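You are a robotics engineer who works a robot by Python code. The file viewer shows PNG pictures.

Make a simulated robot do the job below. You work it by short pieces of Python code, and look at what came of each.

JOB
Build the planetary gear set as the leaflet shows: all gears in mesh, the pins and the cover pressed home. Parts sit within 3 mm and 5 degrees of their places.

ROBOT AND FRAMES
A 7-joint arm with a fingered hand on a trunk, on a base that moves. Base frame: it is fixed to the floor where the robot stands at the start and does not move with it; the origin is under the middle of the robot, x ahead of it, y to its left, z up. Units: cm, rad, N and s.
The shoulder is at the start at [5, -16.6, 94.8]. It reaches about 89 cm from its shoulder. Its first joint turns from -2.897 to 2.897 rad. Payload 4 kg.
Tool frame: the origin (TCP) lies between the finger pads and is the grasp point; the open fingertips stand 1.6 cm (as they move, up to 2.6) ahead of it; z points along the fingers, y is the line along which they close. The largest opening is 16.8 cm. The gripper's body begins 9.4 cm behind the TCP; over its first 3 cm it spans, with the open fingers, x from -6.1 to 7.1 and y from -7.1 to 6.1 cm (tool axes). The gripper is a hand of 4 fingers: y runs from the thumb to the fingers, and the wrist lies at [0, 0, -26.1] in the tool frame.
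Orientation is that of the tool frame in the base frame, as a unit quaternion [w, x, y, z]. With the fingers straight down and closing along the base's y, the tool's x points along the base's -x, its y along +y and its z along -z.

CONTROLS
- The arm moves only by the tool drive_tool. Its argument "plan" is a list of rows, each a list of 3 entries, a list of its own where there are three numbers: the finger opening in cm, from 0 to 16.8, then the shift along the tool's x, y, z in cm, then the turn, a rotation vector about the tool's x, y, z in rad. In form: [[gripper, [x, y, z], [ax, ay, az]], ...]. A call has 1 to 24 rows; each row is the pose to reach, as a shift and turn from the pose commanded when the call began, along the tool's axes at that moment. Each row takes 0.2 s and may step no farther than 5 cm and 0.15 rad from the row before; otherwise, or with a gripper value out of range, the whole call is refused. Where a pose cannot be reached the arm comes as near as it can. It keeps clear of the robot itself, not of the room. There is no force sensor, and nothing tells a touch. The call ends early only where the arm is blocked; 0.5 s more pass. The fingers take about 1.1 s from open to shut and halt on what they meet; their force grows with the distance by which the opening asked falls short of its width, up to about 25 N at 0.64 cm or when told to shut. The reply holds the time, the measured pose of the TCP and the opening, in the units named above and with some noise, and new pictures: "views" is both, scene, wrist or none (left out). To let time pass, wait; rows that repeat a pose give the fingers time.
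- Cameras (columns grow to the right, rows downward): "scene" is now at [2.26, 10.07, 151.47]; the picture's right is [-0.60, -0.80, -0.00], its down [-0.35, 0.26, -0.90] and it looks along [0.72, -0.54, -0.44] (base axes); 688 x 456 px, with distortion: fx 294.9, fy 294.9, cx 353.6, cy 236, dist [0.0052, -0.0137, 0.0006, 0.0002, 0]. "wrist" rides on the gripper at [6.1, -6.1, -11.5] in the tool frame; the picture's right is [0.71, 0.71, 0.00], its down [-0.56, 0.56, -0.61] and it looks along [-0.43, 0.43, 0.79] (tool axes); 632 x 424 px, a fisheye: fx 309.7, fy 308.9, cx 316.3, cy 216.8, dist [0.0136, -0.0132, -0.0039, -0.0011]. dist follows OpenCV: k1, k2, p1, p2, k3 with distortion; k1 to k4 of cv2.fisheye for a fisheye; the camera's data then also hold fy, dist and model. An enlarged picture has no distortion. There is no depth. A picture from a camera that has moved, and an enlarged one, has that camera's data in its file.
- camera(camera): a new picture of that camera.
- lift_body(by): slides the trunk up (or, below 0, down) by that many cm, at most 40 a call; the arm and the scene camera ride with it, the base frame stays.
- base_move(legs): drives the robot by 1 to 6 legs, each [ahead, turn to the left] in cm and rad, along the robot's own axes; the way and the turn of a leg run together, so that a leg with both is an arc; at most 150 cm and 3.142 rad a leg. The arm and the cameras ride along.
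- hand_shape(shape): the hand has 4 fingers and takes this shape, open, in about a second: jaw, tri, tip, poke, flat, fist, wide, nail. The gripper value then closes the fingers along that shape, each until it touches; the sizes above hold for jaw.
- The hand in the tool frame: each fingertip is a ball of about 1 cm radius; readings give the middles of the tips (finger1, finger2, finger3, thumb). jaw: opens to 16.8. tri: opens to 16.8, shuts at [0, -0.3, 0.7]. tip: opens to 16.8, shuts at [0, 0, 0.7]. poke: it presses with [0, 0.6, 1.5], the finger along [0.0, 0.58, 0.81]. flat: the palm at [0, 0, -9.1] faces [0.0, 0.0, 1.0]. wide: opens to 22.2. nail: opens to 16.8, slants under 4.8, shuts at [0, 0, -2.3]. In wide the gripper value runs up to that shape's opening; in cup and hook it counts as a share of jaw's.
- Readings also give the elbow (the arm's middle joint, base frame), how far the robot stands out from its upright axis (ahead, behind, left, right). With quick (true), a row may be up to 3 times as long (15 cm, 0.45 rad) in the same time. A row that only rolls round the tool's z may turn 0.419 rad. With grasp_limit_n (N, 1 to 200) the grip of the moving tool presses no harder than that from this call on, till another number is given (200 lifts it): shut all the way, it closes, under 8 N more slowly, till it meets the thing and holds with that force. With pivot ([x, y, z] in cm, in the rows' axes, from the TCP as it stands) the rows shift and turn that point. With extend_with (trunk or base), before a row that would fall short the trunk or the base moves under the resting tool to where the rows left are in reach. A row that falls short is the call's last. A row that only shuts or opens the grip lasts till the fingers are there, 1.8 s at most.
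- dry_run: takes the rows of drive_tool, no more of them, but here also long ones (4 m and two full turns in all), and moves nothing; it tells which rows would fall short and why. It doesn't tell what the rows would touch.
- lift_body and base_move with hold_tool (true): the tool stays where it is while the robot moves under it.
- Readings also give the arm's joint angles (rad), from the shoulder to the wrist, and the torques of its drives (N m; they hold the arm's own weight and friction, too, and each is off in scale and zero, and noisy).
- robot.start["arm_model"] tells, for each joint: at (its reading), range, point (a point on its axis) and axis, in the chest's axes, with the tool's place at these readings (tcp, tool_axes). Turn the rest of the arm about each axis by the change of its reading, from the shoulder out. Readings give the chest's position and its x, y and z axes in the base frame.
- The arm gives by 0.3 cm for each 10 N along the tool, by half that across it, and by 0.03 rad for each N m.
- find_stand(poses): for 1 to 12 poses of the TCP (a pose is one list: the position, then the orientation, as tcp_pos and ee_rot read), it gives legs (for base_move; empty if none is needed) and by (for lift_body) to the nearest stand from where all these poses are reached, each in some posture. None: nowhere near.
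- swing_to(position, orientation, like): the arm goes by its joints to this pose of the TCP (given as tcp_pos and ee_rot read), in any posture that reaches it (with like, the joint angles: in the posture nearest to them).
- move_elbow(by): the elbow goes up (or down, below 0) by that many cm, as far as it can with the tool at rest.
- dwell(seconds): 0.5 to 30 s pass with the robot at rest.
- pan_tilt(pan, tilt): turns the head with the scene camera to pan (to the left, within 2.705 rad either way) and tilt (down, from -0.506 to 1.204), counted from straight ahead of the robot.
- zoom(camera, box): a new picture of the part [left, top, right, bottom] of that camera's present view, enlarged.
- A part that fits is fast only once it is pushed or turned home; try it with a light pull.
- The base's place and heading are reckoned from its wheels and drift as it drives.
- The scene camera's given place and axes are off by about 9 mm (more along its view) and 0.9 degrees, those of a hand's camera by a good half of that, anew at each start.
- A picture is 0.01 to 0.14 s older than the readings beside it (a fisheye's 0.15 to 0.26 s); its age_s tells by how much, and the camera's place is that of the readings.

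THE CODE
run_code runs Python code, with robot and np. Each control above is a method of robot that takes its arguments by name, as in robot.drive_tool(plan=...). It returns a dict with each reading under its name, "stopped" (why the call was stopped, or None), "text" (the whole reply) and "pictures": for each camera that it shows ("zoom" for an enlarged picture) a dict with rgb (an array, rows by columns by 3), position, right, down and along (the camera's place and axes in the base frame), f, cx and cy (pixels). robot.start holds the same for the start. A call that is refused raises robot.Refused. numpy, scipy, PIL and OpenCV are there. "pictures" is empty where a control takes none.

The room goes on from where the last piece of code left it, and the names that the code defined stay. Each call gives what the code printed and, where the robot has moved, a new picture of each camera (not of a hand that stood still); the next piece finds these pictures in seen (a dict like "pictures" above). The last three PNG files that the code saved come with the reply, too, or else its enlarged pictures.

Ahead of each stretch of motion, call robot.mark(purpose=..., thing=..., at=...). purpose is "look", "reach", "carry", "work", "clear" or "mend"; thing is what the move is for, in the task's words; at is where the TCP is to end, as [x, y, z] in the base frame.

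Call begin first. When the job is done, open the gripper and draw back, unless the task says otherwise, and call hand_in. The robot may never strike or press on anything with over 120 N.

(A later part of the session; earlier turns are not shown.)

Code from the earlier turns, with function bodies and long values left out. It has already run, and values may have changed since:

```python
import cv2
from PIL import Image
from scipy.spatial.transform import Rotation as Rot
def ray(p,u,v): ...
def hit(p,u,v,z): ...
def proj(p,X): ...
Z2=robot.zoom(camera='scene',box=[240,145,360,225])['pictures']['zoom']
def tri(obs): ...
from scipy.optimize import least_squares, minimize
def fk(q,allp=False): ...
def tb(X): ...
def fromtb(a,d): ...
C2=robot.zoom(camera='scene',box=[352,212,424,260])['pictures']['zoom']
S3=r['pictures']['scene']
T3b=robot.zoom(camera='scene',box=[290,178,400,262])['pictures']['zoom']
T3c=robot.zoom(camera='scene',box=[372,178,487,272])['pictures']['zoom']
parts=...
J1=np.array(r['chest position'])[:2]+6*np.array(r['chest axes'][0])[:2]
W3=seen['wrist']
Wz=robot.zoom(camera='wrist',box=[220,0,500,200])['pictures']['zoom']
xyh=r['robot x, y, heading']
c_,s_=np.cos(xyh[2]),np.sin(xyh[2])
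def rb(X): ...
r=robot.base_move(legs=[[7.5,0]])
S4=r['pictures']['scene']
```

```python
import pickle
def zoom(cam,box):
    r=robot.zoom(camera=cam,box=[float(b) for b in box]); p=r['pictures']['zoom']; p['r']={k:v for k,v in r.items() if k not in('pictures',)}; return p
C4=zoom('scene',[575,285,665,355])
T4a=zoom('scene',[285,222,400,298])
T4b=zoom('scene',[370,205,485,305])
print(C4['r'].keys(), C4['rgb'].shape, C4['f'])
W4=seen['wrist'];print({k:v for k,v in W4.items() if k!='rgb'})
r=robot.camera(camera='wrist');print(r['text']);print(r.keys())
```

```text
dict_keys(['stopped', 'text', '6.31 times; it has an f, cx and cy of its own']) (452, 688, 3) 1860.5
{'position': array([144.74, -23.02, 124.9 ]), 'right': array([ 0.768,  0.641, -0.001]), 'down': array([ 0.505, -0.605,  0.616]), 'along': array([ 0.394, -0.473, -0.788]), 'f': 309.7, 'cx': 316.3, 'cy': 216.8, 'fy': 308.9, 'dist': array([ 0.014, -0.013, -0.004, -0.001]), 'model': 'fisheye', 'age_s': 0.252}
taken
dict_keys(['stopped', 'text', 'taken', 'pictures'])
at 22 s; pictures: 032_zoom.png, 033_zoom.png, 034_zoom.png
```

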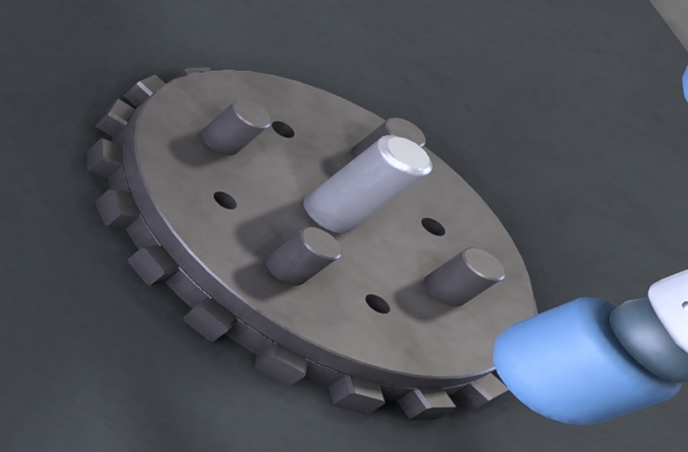

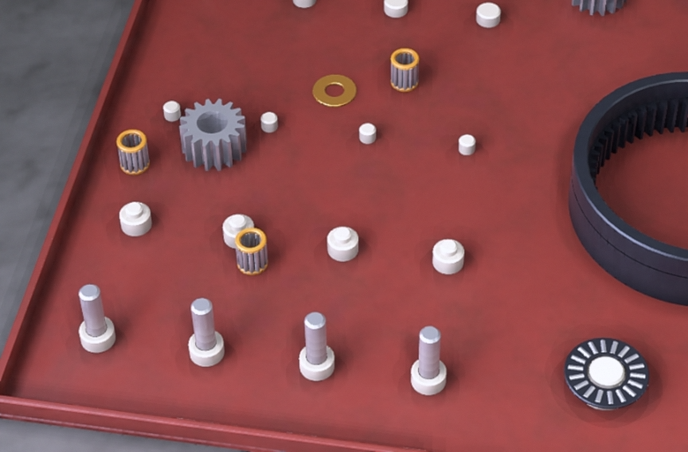

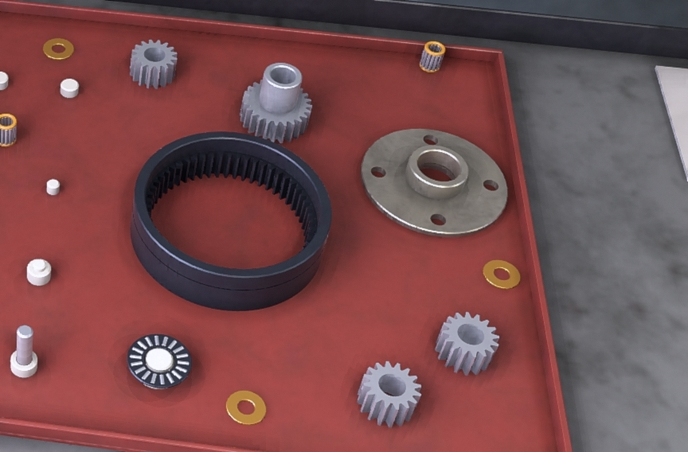

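```python
WC4=zoom('wrist',[130,90,235,195])
WT4=zoom('wrist',[250,255,410,365])
print({k:v for k,v in WC4.items() if k not in('rgb',)},WC4['rgb'].shape)
print({k:v for k,v in WT4.items() if k not in('rgb',)},WT4['rgb'].shape)
np.set_printoptions(precision=5,suppress=True,linewidth=150)
for i in range(3):
    p=robot.camera(camera='wrist')['pictures']['wrist'];print(p['position'],p['right'],p['down'],p['along'])
np.set_printoptions(precision=3,suppress=True,linewidth=150)
```

```text
{'position': array([144.74, -23.02, 124.9 ]), 'right': array([ 0.768,  0.641, -0.001]), 'down': array([ 0.505, -0.605,  0.616]), 'along': array([ 0.394, -0.473, -0.788]), 'f': 1360.2, 'cx': 997.7, 'cy': 705.4, 'age_s': 0.252, 'r': {'stopped': None, 'text': '4.39 times; it has an f, cx and cy of its own', '4.39 times; it has an f, cx and cy of its own': ''}} (632, 632, 3)
{'position': array([144.74, -23.02, 124.9 ]), 'right': array([ 0.768,  0.641, -0.001]), 'down': array([ 0.505, -0.605,  0.616]), 'along': array([ 0.394, -0.473, -0.788]), 'f': 1100.9, 'cx': 259.0, 'cy': -48.1, 'age_s': 0.252, 'r': {'stopped': None, 'text': '3.55 times; it has an f, cx and cy of its own', '3.55 times; it has an f, cx and cy of its own': ''}} (632, 632, 3)
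[144.74 -23.02 124.9 ] [ 0.7678  0.6407 -0.0005] [ 0.5051 -0.6049  0.6156] [ 0.3941 -0.4729 -0.7881]
[144.74 -23.02 124.9 ] [ 0.7678  0.6407 -0.0005] [ 0.5051 -0.6049  0.6156] [ 0.3941 -0.4729 -0.7881]
[144.74 -23.02 124.9 ] [ 0.7678  0.6407 -0.0005] [ 0.5051 -0.6049  0.6156] [ 0.3941 -0.4729 -0.7881]
at 22 s; pictures: 036_zoom.png, 037_zoom.png
```

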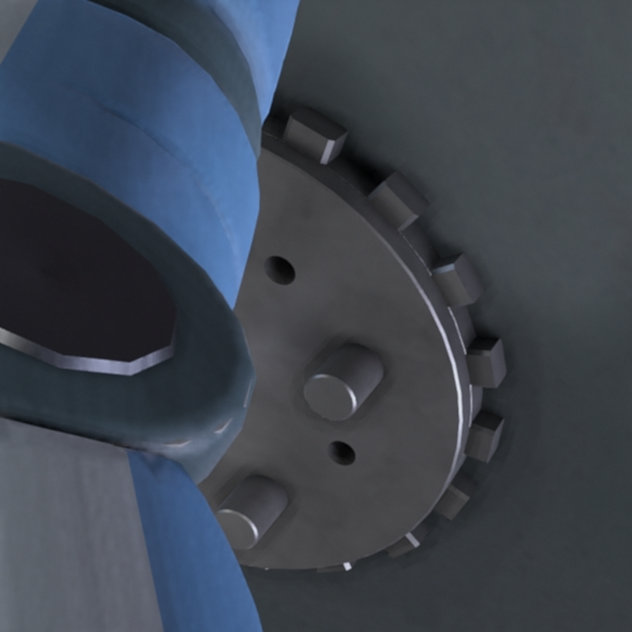

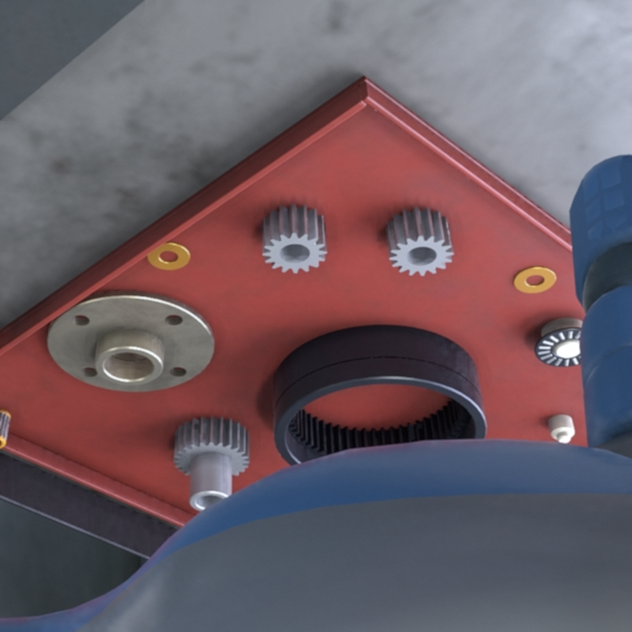

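```python
print('w1',tri([(T4b,246,407.5),(WT4,535,279.5)]))
print('w2',tri([(T4b,501.5,274),(WT4,169,256.5)]))
print('g1',tri([(T4b,392,385),(WT4,421,255)]))
print('g2',tri([(T4b,470,335),(WT4,294.5,252.5)]))
print('cover',tri([(T4b,437,165),(WT4,128,365)]))
print('thr',tri([(T4b,159,360),(WT4,568,349)]))
print('holeA',tri([(C4,377,304),(WC4,280,270)]))
print('holeB',tri([(C4,224.5,200.5),(WC4,342,453)]))
print('postAB',tri([(C4,321,243),(WC4,330,397)]))
print('postBC',tri([(C4,254,113),(WC4,236,529)]))
for z in (84,85,86): print(z,[hit(C4,u,v,z)[:2] for u,v in [(377,304),(224.5,200.5),(283,129.5),(433,227)]])
for z in (86,87,88): print(z,[hit(T4a,u,v,z)[:2] for u,v in [(89.5,291),(201.5,304),(315,318),(429.5,332)]])
```

```text
w1 (array([193.243, -55.004,  84.847]), [0.47, 0.47])
w2 (array([175.178, -67.036,  84.664]), [0.75, 0.75])
g1 (array([184.506, -56.086,  86.567]), [0.54, 0.54])
g2 (array([178.968, -60.361,  86.476]), [0.66, 0.66])
cover (array([178.46 , -75.387,  86.375]), [0.79, 0.79])
thr (array([198.636, -57.375,  86.106]), [0.51, 0.51])
holeA (array([137.85 , -47.271,  84.857]), [0.72, 0.72])
holeB (array([141.817, -51.431,  85.31 ]), [0.79, 0.79])
postAB (array([140.936, -48.409,  87.411]), [0.74, 0.74])
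postBC (array([140.614, -54.145,  87.82 ]), [0.82, 0.82])
84 [array([137.468, -46.923]), array([141.164, -51.317]), array([136.827, -54.972]), array([133.145, -50.572])]
85 [array([138.42 , -46.378]), array([142.064, -50.71 ]), array([137.788, -54.313]), array([134.158, -49.975])]
86 [array([139.372, -45.832]), array([142.964, -50.103]), array([138.75 , -53.655]), array([135.171, -49.379])]
86 [array([224.014, -60.161]), array([218.394, -59.695]), array([212.767, -59.179]), array([207.169, -58.674])]
87 [array([223.741, -59.409]), array([218.202, -58.949]), array([212.657, -58.441]), array([207.14 , -57.942])]
88 [array([223.467, -58.656]), array([218.01 , -58.203]), array([212.546, -57.702]), array([207.11 , -57.211])]
at 22 s; pictures: none, as the robot has not moved
```

```python
r0=robot.dwell(seconds=0.5) if False else None
tips0=np.array([[9.3, 0.0, 0.68], [0.0, 9.33, 0.69], [-9.23, 0.0, 0.6], [-0.01, -9.25, 0.74]])
def q2R(q): return Rot.from_quat([q[1],q[2],q[3],q[0]]).as_matrix()
CAMP=np.array([6.1,-6.1,-11.5])
def Rc(p): return np.array([p['right'],p['down'],p['along']]).T
Rt=q2R([0.0, 0.738, 0.675, 0.0]);tcp=np.array([150.4, -29.75, 113.53])
print(Rt.T@Rc(W4), Rt.T@(W4['position']-tcp))
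W0_=robot.start['pictures']['wrist'];print(q2R(robot.start['ee_rot']).T@Rc(W0_),q2R(robot.start['ee_rot']).T@(W0_['position']-robot.start['tcp_pos']))
uv=proj(W4,tcp+tips0@Rt.T);print(uv)
FT=[zoom('wrist',[u-55,v-55,u+55,v+55]) for u,v in uv]
def tile(ims,n=2,s=1.0):
    ims=[cv2.resize(i,None,fx=s,fy=s,interpolation=cv2.INTER_AREA if s<1 else cv2.INTER_CUBIC) for i in ims]
    h=max(i.shape[0] for i in ims);w=max(i.shape[1] for i in ims)
    out=np.zeros((h*((len(ims)+n-1)//n),w*n,3),np.uint8)
    for k,i in enumerate(ims): out[k//n*h:k//n*h+i.shape[0],k%n*w:k%n*w+i.shape[1]]=i
    return out
def sphere_outline(p,C,R):
    d=C-p['position'];L=np.linalg.norm(d);d/=L;a=np.cross(d,[0.3,0.2,1]);a/=np.linalg.norm(a);b=np.cross(d,a)
    t=np.linspace(0,2*np.pi,80)[:,None];rr=R*np.sqrt(1-(R/L)**2)
    return proj(p,C-d*R*R/L+rr*(np.cos(t)*a+np.sin(t)*b))
def poly(im,uv,col=(255,0,0),th=1): cv2.polylines(im,[np.round(np.array(uv)*16).astype(np.int32)],False,col,th,cv2.LINE_AA,4)
ims=[]
for k in range(4):
    im=FT[k]['rgb'].copy();poly(im,sphere_outline(FT[k],tcp+Rt@tips0[k],1.0));ims.append(im)
Image.fromarray(tile(ims,2,0.8)).save('a.png')
```

```text
[[ 0.706 -0.558 -0.436]
 [ 0.708  0.557  0.435]
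 [ 0.001 -0.616  0.788]] [  6.2    -6.236 -11.37 ]
[[ 0.707 -0.557 -0.435]
 [ 0.707  0.558  0.434]
 [ 0.001 -0.614  0.789]] [  6.07   -5.917 -11.462]
[[475.705  80.341]
 [418.926 289.25 ]
 [215.526 289.805]
 [159.744  80.848]]
at 22 s; pictures: a.png
```

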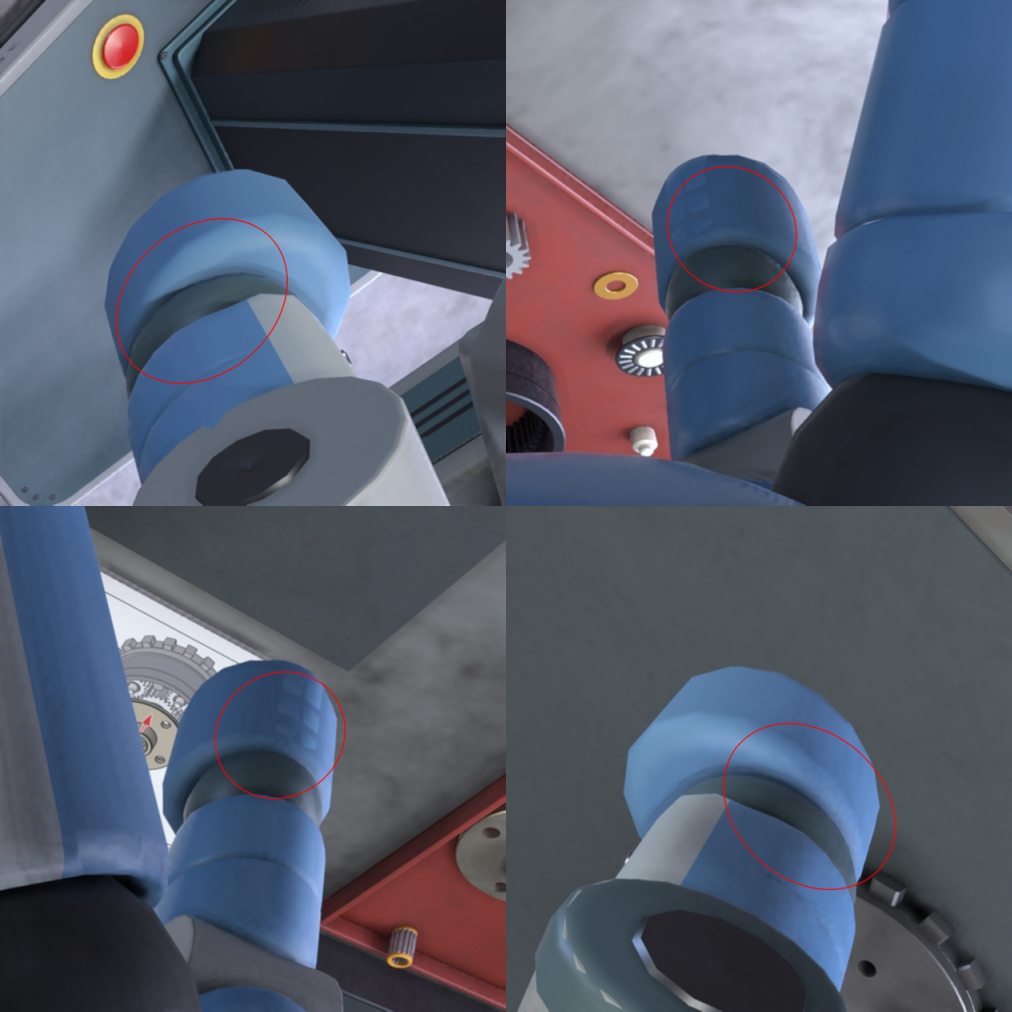

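```python
from scipy.interpolate import PchipInterpolator
from scipy.spatial.transform import Slerp
ST=dict(r=None)
def R2q(R):
    q=Rot.from_matrix(R).as_quat();return [q[3],q[0],q[1],q[2]]
def Rdown(yaw):  # yaw = azimuth of the tool's x axis
    c,s=np.cos(yaw),np.sin(yaw);return np.array([[c,s,0],[s,-c,0],[0,0,-1.]])
def yawof(R): return np.arctan2(R[1,0],R[0,0])
def setst(r,keepcmd=False):
    ST['r']={k:v for k,v in r.items() if k!='pictures'};ST['p']=np.array(r['tcp_pos'],float);ST['R']=q2R(r['ee_rot']);ST['tips']=np.array(r['fingertips'])
    if not keepcmd: ST['cp']=ST['p'].copy();ST['cR']=ST['R'].copy()
ST.update(p=tcp.copy(),R=Rt.copy(),cp=tcp.copy(),cR=Rt.copy(),g=16.8,tips=tips0)
LOG=[]
def rows_from(poses):
    return [[float(round(g,3)),[float(x) for x in (ST['cR'].T@(p-ST['cp'])).round(4)],[float(x) for x in Rot.from_matrix(ST['cR'].T@R).as_rotvec().round(5)]] for p,R,g in poses]
def path(wps,vmax=4.7,wmax=0.14,acc=1.6,vend=0.5,blend=3.0,nmin=1):
    """wps: list of (pos,R|None,grip|None[,vmax]); rounded corners, eased speed."""
    P=[ST['cp']];Rs=[ST['cR']];G=[ST['g']];V=[]
    for w in wps:
        P.append(np.array(w[0],float));Rs.append(Rs[-1] if w[1] is None else w[1]);G.append(G[-1] if w[2] is None else w[2]);V.append(w[3] if len(w)>3 else vmax)
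    P=np.array(P);rv=np.array([Rot.from_matrix(Rs[0].T@R).as_rotvec() for R in Rs])
    L=np.array([max(np.linalg.norm(P[i+1]-P[i]),Rot.from_matrix(Rs[i].T@Rs[i+1]).magnitude()*vmax/wmax,1e-3) for i in range(len(P)-1)])
    S=np.r_[0,np.cumsum(L)];n=800;s=np.linspace(0,S[-1],n)
    Y=np.c_[P,rv,G];Yi=np.stack([np.interp(s,S,Y[:,k]) for k in range(7)],1)
    for i in range(1,len(P)-1):
        b=min(blend,L[i-1]/2,L[i]/2);m=np.abs(s-S[i])<b
        if m.any():
            t=((s[m]-S[i]+b)/(2*b))[:,None];A=Y[i]+(Y[i-1]-Y[i])*b/L[i-1];B=Y[i]+(Y[i+1]-Y[i])*b/L[i]
            Yi[m]=(1-t)**2*A+2*t*(1-t)*Y[i]+t*t*B
    v=np.array(V)[np.clip(np.searchsorted(S,s,side='right')-1,0,len(V)-1)].astype(float);ds=s[1]
    v[0]=min(v[0],0.8);v[-1]=min(v[-1],vend)
    for i in range(1,n): v[i]=min(v[i],np.sqrt(v[i-1]**2+2*acc*ds))
    for i in range(n-2,-1,-1): v[i]=min(v[i],np.sqrt(v[i+1]**2+2*acc*ds))
    t=np.r_[0,np.cumsum(ds*2/(v[1:]+v[:-1]))];N=max(int(np.ceil(t[-1])),nmin)
    tt=np.linspace(0,t[-1],N+1)[1:];Yo=np.stack([np.interp(tt,t,Yi[:,k]) for k in range(7)],1)
    return [(y[:3],Rs[0]@Rot.from_rotvec(y[3:6]).as_matrix(),y[6]) for y in Yo]
def run(poses,contact=False,quiet=False,**kw):
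    i=0
    while i<len(poses):
        rem=len(poses)-i;k=rem if rem<=24 else int(np.ceil(rem/np.ceil(rem/24)))
        ch=poses[i:i+k];i+=k
        r=robot.drive_tool(plan=rows_from(ch),**kw)
        ST['cp'],ST['cR'],ST['g']=np.array(ch[-1][0]),ch[-1][1],ch[-1][2]
        bad=r['stopped'] is not None or 'short' in r['text']
        setst(r,keepcmd=True)
        err=ST['p']-ST['cp'];er=Rot.from_matrix(ST['R']@ST['cR'].T).as_rotvec()
        LOG.append((ST['cp'].copy(),ST['cR'].copy(),dict(ST['r'])))
        if bad:
            print('!!',r['stopped'],r['text']);setst(r);return r
    if not quiet: print('t',r['clock'],'tcp',ST['p'],'err',err.round(2),'rot err',er.round(3),'tilt',ST['R'][:2,2].round(3),'yaw %.3f'%yawof(ST['R']),'grip',r['grip_width'],'rows',len(poses))
    if not contact: setst(r)
    return r
def dry(poses):
    r=robot.dry_run(plan=rows_from(poses[:24]));print(len(poses),r['text']);return r
def mark(purpose,thing,at): robot.mark(purpose=purpose,thing=thing,at=[float(round(x,2)) for x in at])
YAW0=yawof(Rt);print(YAW0)
tgt=np.array([207.1,-57.6,96.0])
ps=path([([185,-50,108],None,8),([207.1,-57.6,100],Rdown(YAW0),4),(tgt,None,4)],blend=8)
dry(ps)
```

```text
1.4816833705224768
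17 every row is in reach
fingertips at the last pose, as now bent (base frame): [[207.8, -48.5, 95.3], [216.2, -58.6, 95.3], [206.1, -67.0, 95.3], [197.7, -56.9, 95.3]]
at 22 s; pictures: scene, wrist
```

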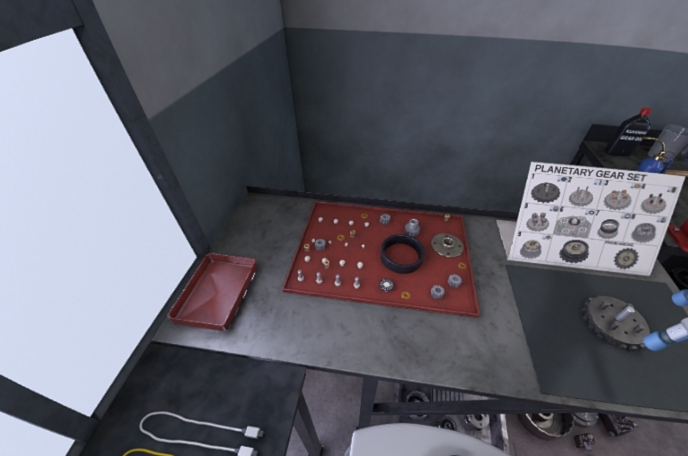

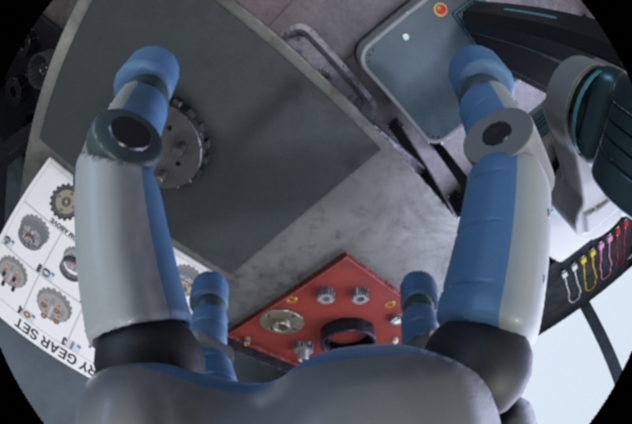

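```python
VIEWS={}
def snap(name,cam,box):
    p=zoom(cam,box);p['tp']=ST['p'].copy();p['tR']=ST['R'].copy();p['cam']=cam;p['tips']=ST['tips'].copy();p['st']=dict(ST['r']) if ST['r'] else None;VIEWS[name]=p;return p
for n,p_,c in [('WC4',WC4,'wrist'),('WT4',WT4,'wrist'),('C4',C4,'scene'),('T4a',T4a,'scene'),('T4b',T4b,'scene'),('W4',W4,'wrist'),('S4',S4,'scene')]:
    p_['tp']=tcp.copy();p_['tR']=Rt.copy();p_['cam']=c;VIEWS[n]=p_
tgt=np.array([207.1,-57.6,98.0])
mark('reach','pin',tgt)
r=run(path([([185,-50,108],Rdown(1.0),8),([207.1,-57.6,102],Rdown(0.70),5),(tgt,None,5)],blend=8))
print(r['text'])
```

```text
t 26.1 tcp [206.96 -57.76  97.93] err [-0.14 -0.16 -0.07] rot err [ 0.001 -0.002 -0.004] tilt [0.002 0.001] yaw 0.696 grip 4.93 rows 17
clock: 26.1
tcp_pos: [206.96, -57.76, 97.93]
ee_rot: [0.0, 0.94, 0.341, 0.001]
grip_width: 4.93
shape: jaw
fingertips: [[3.26, 0.01, 0.61], [0.02, 3.26, 0.58], [-3.24, 0.04, 0.54], [0.04, -3.36, 0.79]]
joint angles: [0.855, -1.658, 0.834, 0.887, -0.002, 1.422, 0.016]
joint torques: [1.15, -1.14, -11.47, -8.5, -0.1, -0.07, 0.2]
elbow: [188.33, -35.7, 124.58]
joints allow a turn about the tool's z of: [4.189, -4.189]
trunk travel left (down, up): [-58.1, 0.9]
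robot x, y, heading: [187.92, -3.82, -1.661]
stands out: [58.6, 26.4, 30.5, 26.7]
chest position: [187.74, -3.84, 109.56]
chest axes: [[-0.0914, -0.9958, -0.0002], [0.9958, -0.0914, -0.0002], [0.0002, -0.0002, 1.0]]
head pan, tilt: [0.15, 0.798]
at 26 s; pictures: scene, wrist
```

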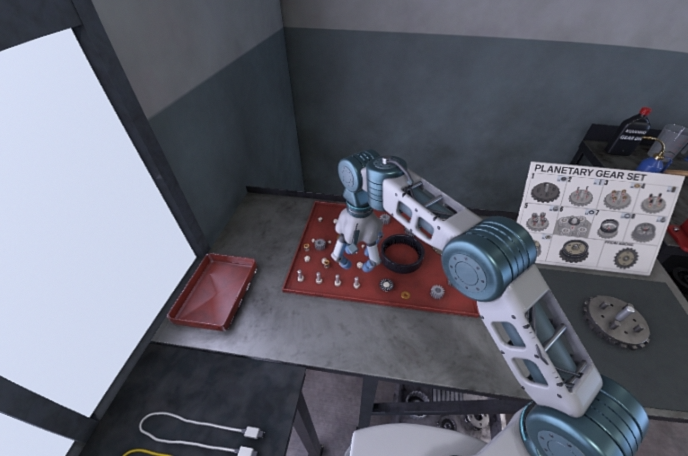

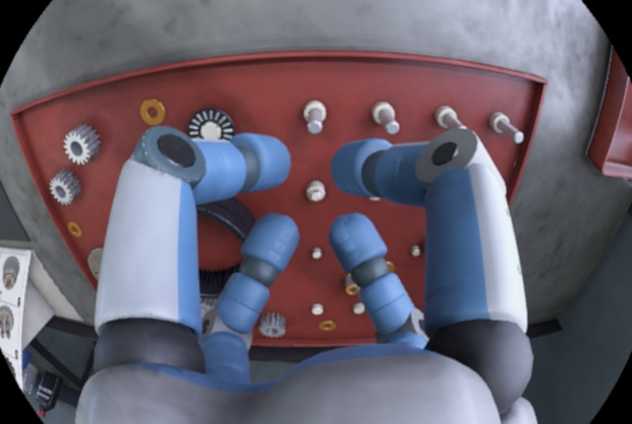

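```python
def keepfull(name,cam):
    p=robot.camera(camera=cam)['pictures'][cam];p['tp']=ST['p'].copy();p['tR']=ST['R'].copy();p['cam']=cam;p['tips']=ST['tips'].copy();VIEWS[name]=p;return p
keepfull('W5','wrist')
snap('W5a','wrist',[280,70,420,210]);snap('W5b','wrist',[400,70,560,210]);snap('W5c','wrist',[40,80,240,240])
snap('W5f','wrist',[215,115,415,300])
snap('S5h','scene',[295,205,410,295]);snap('C5','scene',[575,285,665,355])
Image.fromarray(tile([VIEWS[k]['rgb'] for k in ('W5a','W5b')])).save('a.png')
Image.fromarray(tile([VIEWS[k]['rgb'] for k in ('W5c','W5f')])).save('b.png')
Image.fromarray(tile([VIEWS[k]['rgb'] for k in ('S5h','C5')])).save('c.png')
p=VIEWS['W5'];print(ST['R'].T@Rc(p),ST['R'].T@(p['position']-ST['p']))
```

```text
[[ 0.708 -0.555 -0.436]
 [ 0.706  0.56   0.434]
 [ 0.003 -0.615  0.788]] [  6.153  -6.271 -11.343]
at 26 s; pictures: a.png, b.png, c.png
```

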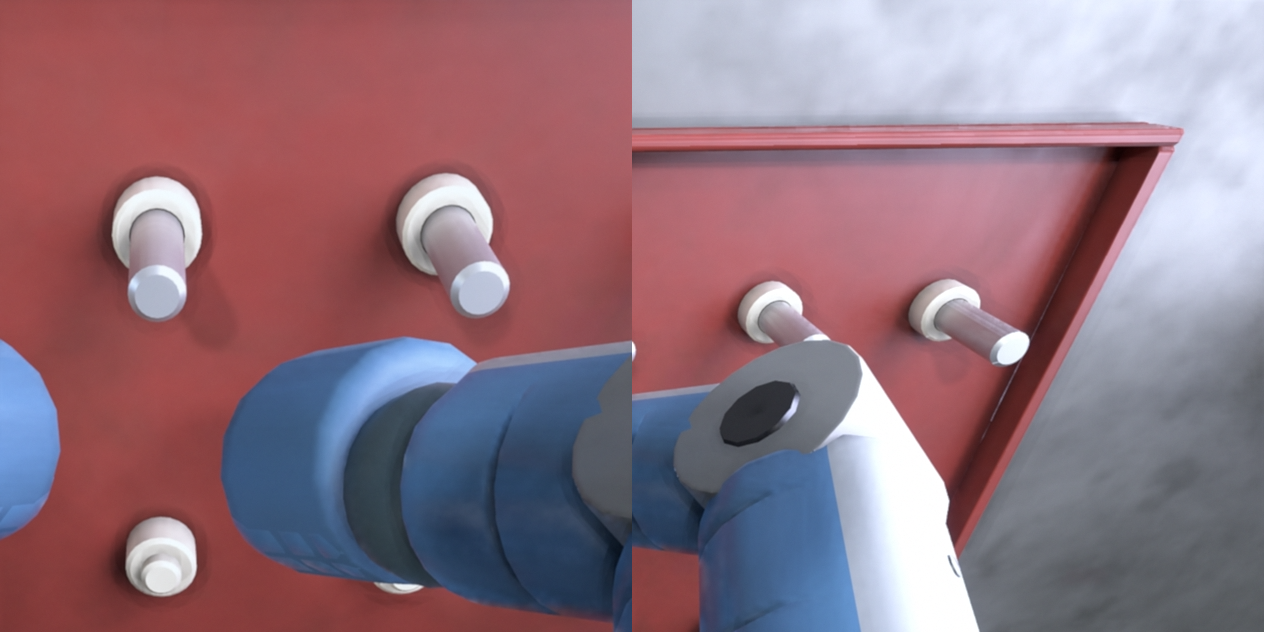

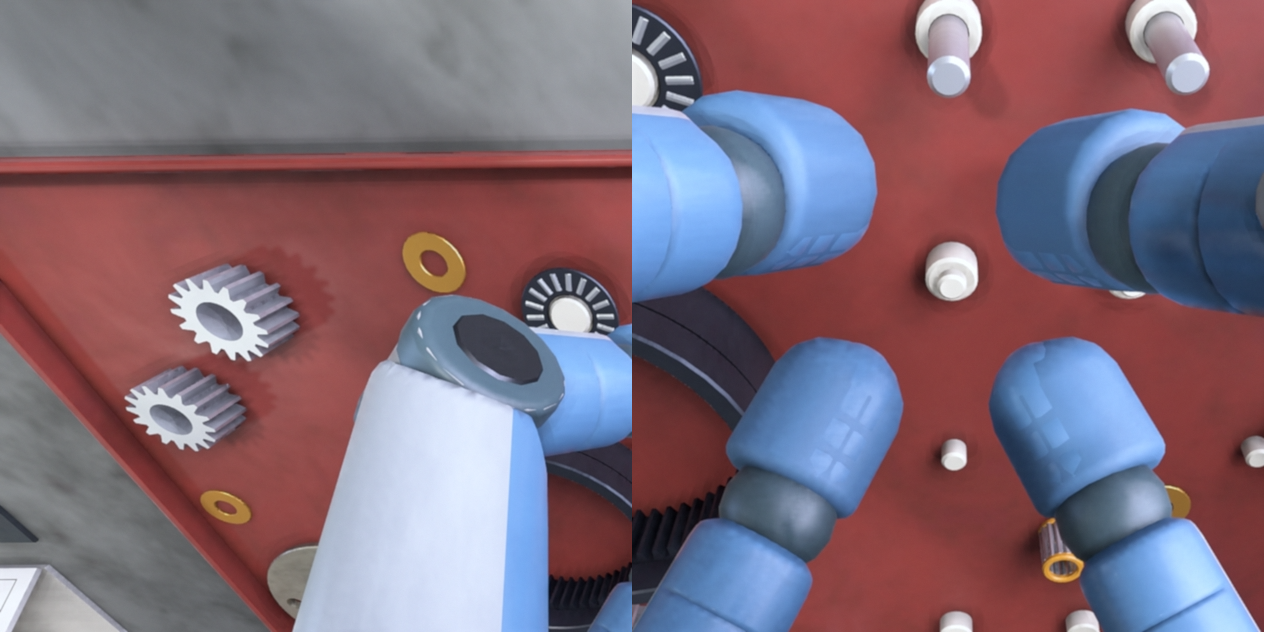

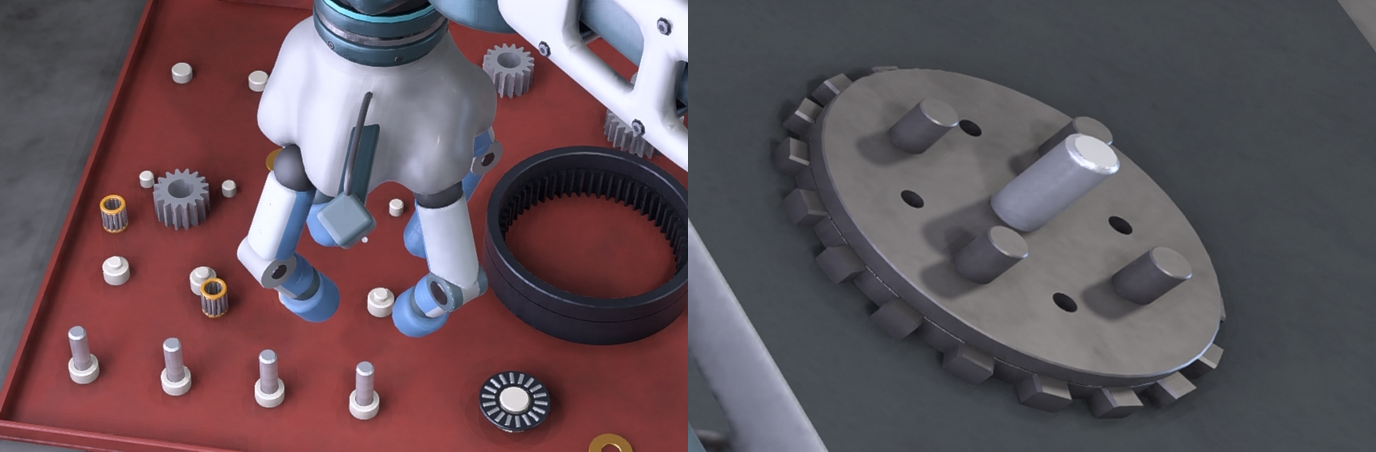

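```python
from scipy import ndimage as ndi
from scipy.spatial import ConvexHull
RM0=np.array([[0.70711,0.70711,0],[-0.5575,0.5575,-0.6150],[-0.4349,0.4349,0.7885]]).T
u_,_,vt=np.linalg.svd(RM0);RM0=u_@vt
CAL=dict(w=np.zeros(6),s=np.zeros(6))
def cam(p,w=None,s=None,dv=None):
    """picture dict with the calibrated pose"""
    q=dict(p)
    if p['cam']=='wrist':
        w=CAL['w'] if w is None else w
        dv=p.get('dv',np.zeros(6)) if dv is None else dv
        tR=Rot.from_rotvec(dv[3:]).as_matrix()@p['tR'];tp=p['tp']+dv[:3]
        R=tR@Rot.from_rotvec(w[3:]).as_matrix()@RM0;q['position']=tp+tR@(CAMP+w[:3])
    else:
        s=CAL['s'] if s is None else s
        dv=p.get('dv',np.zeros(6)) if dv is None else dv
        R=Rot.from_rotvec(s[3:]+dv[3:]).as_matrix()@SR0;q['position']=SP0+s[:3]+dv[:3]
    q['right'],q['down'],q['along']=R.T
    return q
u_,_,vt=np.linalg.svd(Rc(S4));SR0=u_@vt;SP0=np.array(S4['position'])
def toolcam(p,w):
    q=dict(p);R=Rot.from_rotvec(w[3:]).as_matrix()@RM0;q['position']=CAMP+w[:3];q['right'],q['down'],q['along']=R.T;return q
p=VIEWS['W5f'];im=p['rgb'].astype(float)
bl=ndi.gaussian_filter(im[...,2]-im[...,0],0.8)
from skimage import measure
```

```text
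Traceback (most recent call last):
  File "code23", line 26, in <module>
    from skimage import measure
ModuleNotFoundError: No module named 'skimage'
at 26 s; pictures: none, as the robot has not moved
```

```python
def contour_pts(mask):
    cs,_=cv2.findContours(mask.astype(np.uint8),cv2.RETR_LIST,cv2.CHAIN_APPROX_NONE);return np.concatenate([c[:,0] for c in cs]).astype(float)
up=4
blu=cv2.resize(bl,None,fx=up,fy=up,interpolation=cv2.INTER_CUBIC)
cp=(contour_pts(blu>0)+0.5)/up-0.5
# boxes of the free outline of each tip (finger1, finger2, finger3, thumb)
sel=[(cp[:,0]>355)&(cp[:,0]<470)&(cp[:,1]>105)&(cp[:,1]<284),
     (cp[:,0]>350)&(cp[:,0]<530)&(cp[:,1]>325)&(cp[:,1]<445+np.clip(440-cp[:,0],0,100)*0.5)&~((cp[:,0]>400)&(cp[:,0]<470)&(cp[:,1]>400)),
     (cp[:,0]>120)&(cp[:,0]<280)&(cp[:,1]>325)&(cp[:,1]<470)&((cp[:,1]<400)|(cp[:,0]>225))&(cp[:,0]>135),
     (cp[:,0]>135)&(cp[:,0]<255)&(cp[:,1]>85)&(cp[:,1]<272)]
EP=[cp[s][::12] for s in sel]
def hulldist(uv,E):
    h=ConvexHull(uv);return (E@h.equations[:,:2].T+h.equations[:,2]).max(1)
th_,ph_=np.meshgrid(np.linspace(0,2*np.pi,48,endpoint=False),np.linspace(0,np.pi/2,10))
def tipmodel(tip,k,m):
    dr,dz,phi,a,b=m
    e=np.array([[1,0,0],[0,1,0],[-1,0,0],[0,-1,0]][k],float);z=np.array([0,0,1.]);t=np.cross(z,e)
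    u=-e*np.sin(phi)+z*np.cos(phi);n=np.cross(t,u)
    c=tip+dr*e+dz*z
    rr=a+b*np.cos(ph_)
    X=c+(rr*np.cos(th_))[...,None]*t+(rr*np.sin(th_))[...,None]*n+(b*np.sin(ph_))[...,None]*u
    X=X.reshape(-1,3);return np.r_[X,X[:48]-1.3*u]
def res_f(x,tips):
    w=x[:6];q=toolcam(p,w)
    return np.r_[np.concatenate([hulldist(proj(q,tipmodel(tips[k],k,x[6:11])),EP[k]) for k in range(4)])/2,w[:3]/0.4,w[3:]/0.006,x[6:8]/0.3]
tips5=VIEWS['W5f']['tips'];print(tips5)
for tips in (tips5,np.array([[3.27,0,.6],[0,3.27,.6],[-3.27,0,.6],[0,-3.27,.6]])):
    s=least_squares(res_f,np.r_[np.zeros(6),0,0,0.6,0.3,0.8],args=(tips,),loss='soft_l1');print(s.x,np.sqrt(np.mean(s.fun**2)))
im2=p['rgb'].copy();q=toolcam(p,s.x[:6])
for k in range(4):
    uv=proj(q,tipmodel(tips[k],k,s.x[6:11]));h=ConvexHull(uv);poly(im2,uv[np.r_[h.vertices,h.vertices[0]]],(0,255,0))
    poly(im2,sphere_outline(q,tips5[k],0.9),(255,255,0))
    for e in EP[k]: cv2.circle(im2,tuple(int(v) for v in e.round()),1,(0,0,0),-1)
Image.fromarray(tile([im2],1,1.5)).save('a.png')
```

```text
[[ 3.26  0.01  0.61]
 [ 0.02  3.26  0.58]
 [-3.24  0.04  0.54]
 [ 0.04 -3.36  0.79]]
[-1.077  1.798  3.428 -0.007 -0.054  0.013 -1.135 -0.335  0.701 -0.061  0.952] 1.1131067974115307
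[ 1.454  0.679  0.02   0.05  -0.087  0.014 -0.19  -0.008  0.825 -0.063  1.336] 2.550362628768588
at 26 s; pictures: a.png
```

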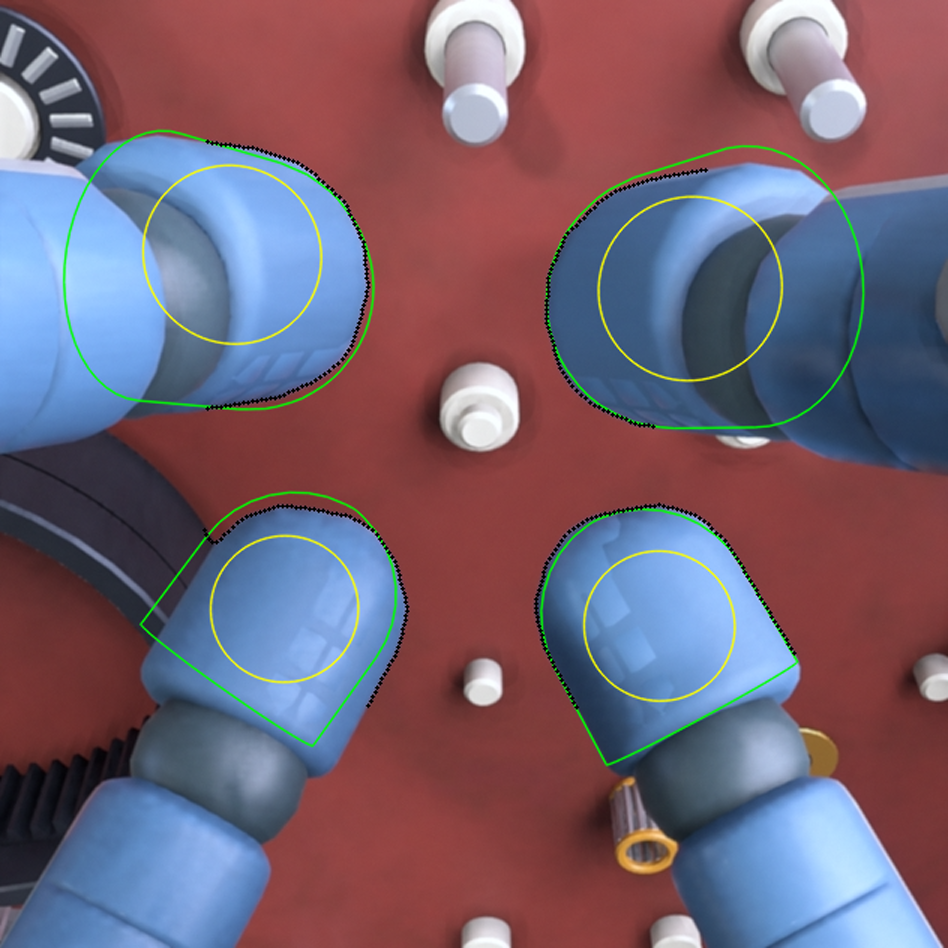

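```python
def samp(im,uv): return np.stack([ndi.map_coordinates(im[...,c],[uv[...,1],uv[...,0]],order=1,mode='nearest') for c in range(im.shape[2])],-1)
def pproj(q,X):
    X=np.asarray(X,float);sh=X.shape[:-1];return proj(q,X.reshape(-1,3)).reshape(sh+(2,))
def circ(c,r,n=72,a0=0,a1=2*np.pi):
    t=np.linspace(a0,a1,n);return np.array(c,float)+r*np.c_[np.cos(t),np.sin(t),0*t]
def fitcircle(p,c,r,win=0.12,pol=0,arc=None,fixr=False,iters=3,sig=1.0,chan=None,n=90):
    """horizontal circle at height c[2]; pol>0: brighter outside"""
    q=cam(p);im=p['rgb'].astype(np.float32)
    if chan is not None: im=(im@np.array(chan,np.float32))[...,None]
    im=cv2.GaussianBlur(im,(0,0),sig).reshape(im.shape)
    c=np.array(c,float);t=np.linspace(0,2*np.pi,n,endpoint=False) if arc is None else np.concatenate([np.linspace(a,b,max(8,int(n*abs(b-a)/6.28))) for a,b in np.radians(np.atleast_2d(arc))])
    D=np.c_[np.cos(t),np.sin(t),0*t]
    for it in range(iters):
        w=win if it==0 else win*0.6;o=np.linspace(-w,w,41)
        v=samp(im,pproj(q,c+(r+o)[None,:,None]*D[:,None,:]));g=np.gradient(v,axis=1)
        s=np.linalg.norm(g,axis=2) if pol==0 else pol*g.mean(2)
        s=s*np.exp(-0.5*(o/(1.5*w))**2);k=np.clip(s[:,1:-1].argmax(1)+1,1,39);i=np.arange(len(t))
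        a,b,d=s[i,k-1],s[i,k],s[i,k+1];den=a-2*b+d;off=np.clip(np.where(den<0,0.5*(a-d)/np.minimum(den,-1e-9),0),-1,1)
        E=c[:2]+(r+o[k]+off*(o[1]-o[0]))[:,None]*D[:,:2];wt=np.sqrt(np.clip(b/np.percentile(b,70),0,1))
        f=(lambda x:(np.linalg.norm(E-x[:2],axis=1)-r)*wt) if fixr else (lambda x:(np.linalg.norm(E-x[:2],axis=1)-x[2])*wt)
        so=least_squares(f,np.r_[c[:2],r][:2 if fixr else 3],loss='cauchy',f_scale=0.012);c[:2]=so.x[:2]
        if not fixr: r=so.x[2]
    return dict(c=c,r=r,uv=proj(q,c)[0],E=np.c_[E,np.full(len(E),c[2])],mad=np.median(np.abs(so.fun)),dist=np.linalg.norm(c-q['position']),p=p)
def crop(f,size=160,k=1.9,label=None):
    p=f['p'];q=cam(p);uv=proj(q,circ(f['c'],f['r']));h=max(np.ptp(uv[:,0]),np.ptp(uv[:,1]))*k/2;s=size/(2*h)
    M=np.array([[s,0,size/2-s*f['uv'][0]],[0,s,size/2-s*f['uv'][1]]]);im=cv2.warpAffine(p['rgb'],M,(size,size),flags=cv2.INTER_CUBIC)
    uv=uv*s+M[:,2]
    for j in range(0,70,4): poly(im,uv[j:j+3],(0,255,0))
    if label: cv2.putText(im,label,(2,12),0,0.4,(255,255,0),1)
    return im
OBS={}
def obs(pt,view,uv,z,r,**kw):
    p=VIEWS[view];c=hit(cam(p),uv[0],uv[1],z) if uv is not None and len(uv)==2 else np.array(uv,float)
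    f=fitcircle(p,c,r,**kw);OBS[(pt,view)]=f;return f
def sheet(keys,n=7,name='a.png',**kw):
    Image.fromarray(tile([crop(OBS[k],label=k[0]+' '+k[1]+' %.3f'%OBS[k]['r'],**kw) for k in keys],n)).save(name)
Y=[0,1,-1]
for v,uv in [('T4b',(246,407.5)),('WT4',(535,279.5)),('W5c',(434,262.5))]: obs('w1',v,uv,84.5,1.05,win=0.2,chan=[0,1,0],pol=-1)
for v,uv in [('T4b',(501.5,274)),('WT4',(169,256.5)),('W5c',(225.5,507))]: obs('w2',v,uv,84.5,1.05,win=0.2,chan=[0,1,0],pol=-1)
for v,uv in [('T4b',(392,385)),('WT4',(421,255)),('W5c',(219,320))]: obs('g1',v,uv,86.2,0.7,win=0.15,pol=1)
for v,uv in [('T4b',(470,335)),('WT4',(294.5,252.5)),('W5c',(171,418))]: obs('g2',v,uv,86.2,0.7,win=0.15,pol=1)
for v,uv in [('T4a',(429.5,332)),('W5a',(157,297))]: obs('p4',v,uv,88,0.4,win=0.08)
for v,uv in [('T4a',(315,318)),('W5a',(477,292))]: obs('p3',v,uv,88,0.4,win=0.08)
for v,uv in [('T4a',(89.5,291)),('W5b',(379,349))]: obs('p1',v,uv,88,0.4,win=0.08)
for v,uv in [('C4',(377,304)),('WC4',(280,270))]: obs('hA',v,uv,85.5,0.45,win=0.15,pol=1)
for v,uv in [('C4',(224.5,200.5)),('WC4',(342,453))]: obs('hB',v,uv,85.5,0.45,win=0.15,pol=1)
sheet(list(OBS))
for k,f in OBS.items(): print(k,f['c'],round(f['r'],3),round(f['mad'],3))
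```

```text
('w1', 'T4b') [193.299 -54.692  84.5  ] 1.226 0.007
('w1', 'WT4') [194.233 -56.026  84.5  ] 1.267 0.01
('w1', 'W5c') [192.372 -55.247  84.5  ] 1.283 0.01
('w2', 'T4b') [175.484 -66.24   84.5  ] 1.211 0.009
('w2', 'WT4') [175.735 -68.463  84.5  ] 1.276 0.016
('w2', 'W5c') [173.468 -67.754  84.5  ] 1.282 0.015
('g1', 'T4b') [184.555 -55.72   86.2  ] 0.809 0.007
('g1', 'WT4') [185.476 -57.252  86.2  ] 0.796 0.008
('g1', 'W5c') [182.952 -56.384  86.2  ] 0.87 0.005
('g2', 'T4b') [179.083 -59.83   86.2  ] 0.793 0.007
('g2', 'WT4') [179.751 -61.698  86.2  ] 0.802 0.008
('g2', 'W5c') [177.084 -60.876  86.2  ] 0.863 0.005
('p4', 'T4a') [207.11  -57.202  88.   ] 0.391 0.006
('p4', 'W5a') [206.895 -57.581  88.   ] 0.399 0.002
('p3', 'T4a') [212.553 -57.704  88.   ] 0.387 0.005
('p3', 'W5a') [212.691 -58.035  88.   ] 0.4 0.002
('p1', 'T4a') [223.468 -58.689  88.   ] 0.387 0.009
('p1', 'W5b') [224.238 -58.867  88.   ] 0.448 0.01
('hA', 'C4') [138.874 -46.129  85.5  ] 0.402 0.005
('hA', 'WC4') [137.942 -47.885  85.5  ] 0.43 0.003
('hB', 'C4') [142.493 -50.437  85.5  ] 0.399 0.005
('hB', 'WC4') [141.811 -52.436  85.5  ] 0.424 0.004
at 26 s; pictures: a.png
```

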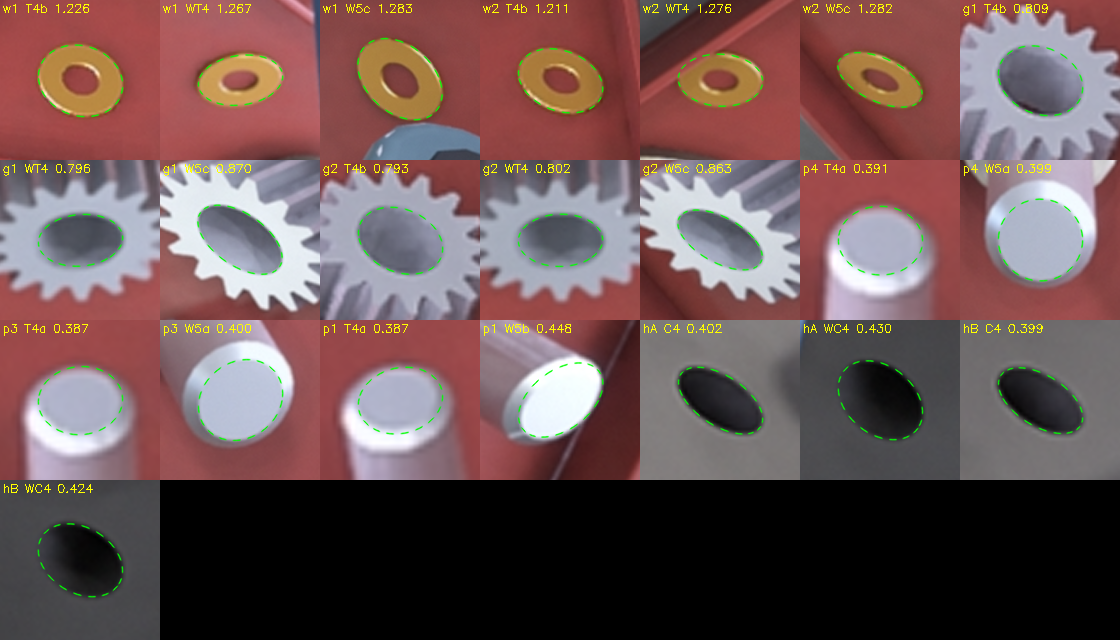

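```python
def posekey(p): return (p['cam'],)+tuple(np.round(p['tp'],2))
PTS={}
SAMEZ=[['w1','w2'],['g1','g2'],['p1','p2','p3','p4'],['hA','hB','hC','hD']]
def ba(extra=None,verbose=True,skip=()):
    keys=[k for k in OBS if k not in skip];names=sorted({k[0] for k in keys});pk=sorted({posekey(OBS[k]['p']) for k in keys})
    X0=np.array([PTS.get(n,np.mean([OBS[k]['c'] for k in keys if k[0]==n],0)) for n in names])
    x0=np.r_[CAL['w'],CAL['s'],np.zeros(6*len(pk)),X0.ravel()]
    def unpack(x): return x[:6],x[6:12],x[12:12+6*len(pk)].reshape(-1,6),x[12+6*len(pk):].reshape(-1,3)
    ki=[(names.index(k[0]),pk.index(posekey(OBS[k]['p']))) for k in keys]
    rep=[next(OBS[k]['p'] for k in keys if posekey(OBS[k]['p'])==q) for q in pk]
    nrm=np.array([(lambda d:d[:2]/d[2])(Rc(cam(OBS[k]['p'])).T@ray(cam(OBS[k]['p']),*OBS[k]['uv'])[1]) for k in keys])
    sg=np.array([np.hypot(0.5/OBS[k]['p']['f'],0.008/OBS[k]['dist'])*OBS[k].get('sg',1) for k in keys])*(1+(nrm**2).sum(1))**0.5
    I=np.array([a for a,b in ki]);Jv=np.array([b for a,b in ki])
    sdv=np.array([[0.035]*3+[0.0015]*3 if q[0]=='wrist' else [0.03]*3+[0.0005]*3 for q in pk])
    def f(x):
        w,s,dv,X=unpack(x);cs=[cam(p_,w,s,d) for p_,d in zip(rep,dv)]
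        Rr=np.array([Rc(c) for c in cs]);Pp=np.array([c['position'] for c in cs])
        c=np.einsum('nij,ni->nj',Rr[Jv],X[I]-Pp[Jv]);e=(c[:,:2]/c[:,2:]-nrm)/sg[:,None]
        out=[e.ravel(),w[:3]/0.4,w[3:]/0.007,s[:3]/0.9,s[3:]/0.015,(dv/sdv).ravel(),((X-X0)/10).ravel()]
        for g in SAMEZ:
            z=np.array([X[names.index(n),2] for n in g if n in names])
            if len(z)>1: out.append((z-z.mean())/0.015)
        if extra: out.append(extra(w,s,dict(zip(names,X))))
        return np.concatenate(out)
    so=least_squares(f,x0,loss='soft_l1',f_scale=2,x_scale='jac');w,s,dv,X=unpack(so.x)
    CAL['w'],CAL['s']=w,s
    for p_ in VIEWS.values():
        if posekey(p_) in pk: p_['dv']=dv[pk.index(posekey(p_))]
    sd=np.sqrt(np.diag(np.linalg.inv(so.jac.T@so.jac)));sX=unpack(sd)[3]
    PTS.update(dict(zip(names,X)))
    print('w',w.round(4),'+-',sd[:6].round(3));print('s',s.round(4),'+-',sd[6:12].round(3))
    e=so.fun[:2*len(keys)].reshape(-1,2);print('rms',np.sqrt((e**2).mean()).round(2),'bad',[(k,v.round(1)) for k,v in zip(keys,e) if np.abs(v).max()>2.5])
    if verbose:
        for q,d in zip(pk,dv): print(q[0],np.array(q[1:]),d[:3].round(3),d[3:].round(4))
        for n,x,s_ in zip(names,X,sX): print(n,x,'+-',s_.round(2),[round(OBS[k]['r']/OBS[k]['dist']*np.linalg.norm(x-cam(OBS[k]['p'])['position']),3) for k in keys if k[0]==n])
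    return so
OBS[('w2','WT4')]['sg']=3
so=ba()
```

```text
w [-0.156  0.043  0.168  0.001  0.003 -0.001] +- [0.341 0.307 0.386 0.002 0.003 0.004]
s [ 0.539  0.392  0.824 -0.006  0.015  0.005] +- [0.565 0.54  0.56  0.006 0.005 0.004]
rms 0.2 bad []
scene [150.4  -29.75 113.53] [0.001 0.    0.001] [-0.  0.  0.]
wrist [150.4  -29.75 113.53] [ 0.     0.    -0.003] [ 0. -0. -0.]
wrist [206.96 -57.76  97.93] [-0.001 -0.001  0.002] [-0.  0.  0.]
g1 [184.194 -56.123  87.176] +- [0.26 0.26 0.44] [np.float64(0.814), np.float64(0.77), np.float64(0.825)]
g2 [178.654 -60.394  87.174] +- [0.24 0.24 0.44] [np.float64(0.799), np.float64(0.775), np.float64(0.818)]
hA [138.347 -46.629  87.306] +- [0.23 0.31 0.47] [np.float64(0.404), np.float64(0.408)]
hB [142.021 -50.923  87.306] +- [0.22 0.3  0.47] [np.float64(0.4), np.float64(0.402)]
p1 [223.193 -58.337  89.144] +- [0.4  0.34 0.45] [np.float64(0.386), np.float64(0.421)]
p3 [212.341 -57.56   89.142] +- [0.34 0.32 0.45] [np.float64(0.386), np.float64(0.375)]
p4 [206.904 -57.14   89.143] +- [0.32 0.3  0.45] [np.float64(0.39), np.float64(0.374)]
w1 [192.949 -55.096  85.297] +- [0.28 0.27 0.45] [np.float64(1.234), np.float64(1.233), np.float64(1.231)]
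w2 [174.922 -67.092  85.299] +- [0.23 0.23 0.45] [np.float64(1.225), np.float64(1.239), np.float64(1.227)]
at 26 s; pictures: none, as the robot has not moved
```

```python
p=VIEWS['W5f'];w0=CAL['w'].copy()
EP2=[e.copy() for e in EP]
EP2[2]=EP[2][(EP[2][:,0]>150)]
def res_f(x,tips,ks=(0,1,2,3)):
    w=np.r_[x[:3],w0[3:]];q=toolcam(p,w)
    return np.r_[np.concatenate([hulldist(proj(q,tipmodel(tips[k],k,x[3:8])),EP2[k]) for k in ks])/10,(x[:3]-w0[:3])/0.35,x[3:5]/0.15,(x[5]-0.6)/0.1]
for ks in ((0,1,2,3),(0,1,2)):
    s=least_squares(res_f,np.r_[w0[:3],0,0,0.6,0.2,0.9],args=(tips5,ks));print(s.x,np.sqrt(np.mean(s.fun**2))*10)
im2=p['rgb'].copy();q=toolcam(p,np.r_[s.x[:3],w0[3:]])
for k in range(4):
    uv=proj(q,tipmodel(tips5[k],k,s.x[3:8]));h=ConvexHull(uv);poly(im2,uv[np.r_[h.vertices,h.vertices[0]]],(0,255,0))
    poly(im2,sphere_outline(toolcam(p,w0),tips5[k],1.0),(255,255,0))
p2=VIEWS['S5h'];im3=p2['rgb'].copy()
im3=cv2.resize(im3,None,fx=2,fy=2,interpolation=cv2.INTER_CUBIC)
for k in range(4): poly(im3,sphere_outline(cam(p2),p2['tp']+p2['tR']@tips5[k],1.0)*2+0.5,(255,255,0))
Image.fromarray(tile([im2,im3[200:832,400:1032]],2)).save('a.png')
```

```text
[ 0.114  0.099  0.083 -0.306  0.016  0.675 -0.15   1.385] 3.2234929435787
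[ 0.179 -0.027 -0.08  -0.337  0.045  0.646 -0.048  1.313] 2.063780100093152
at 26 s; pictures: a.png
```

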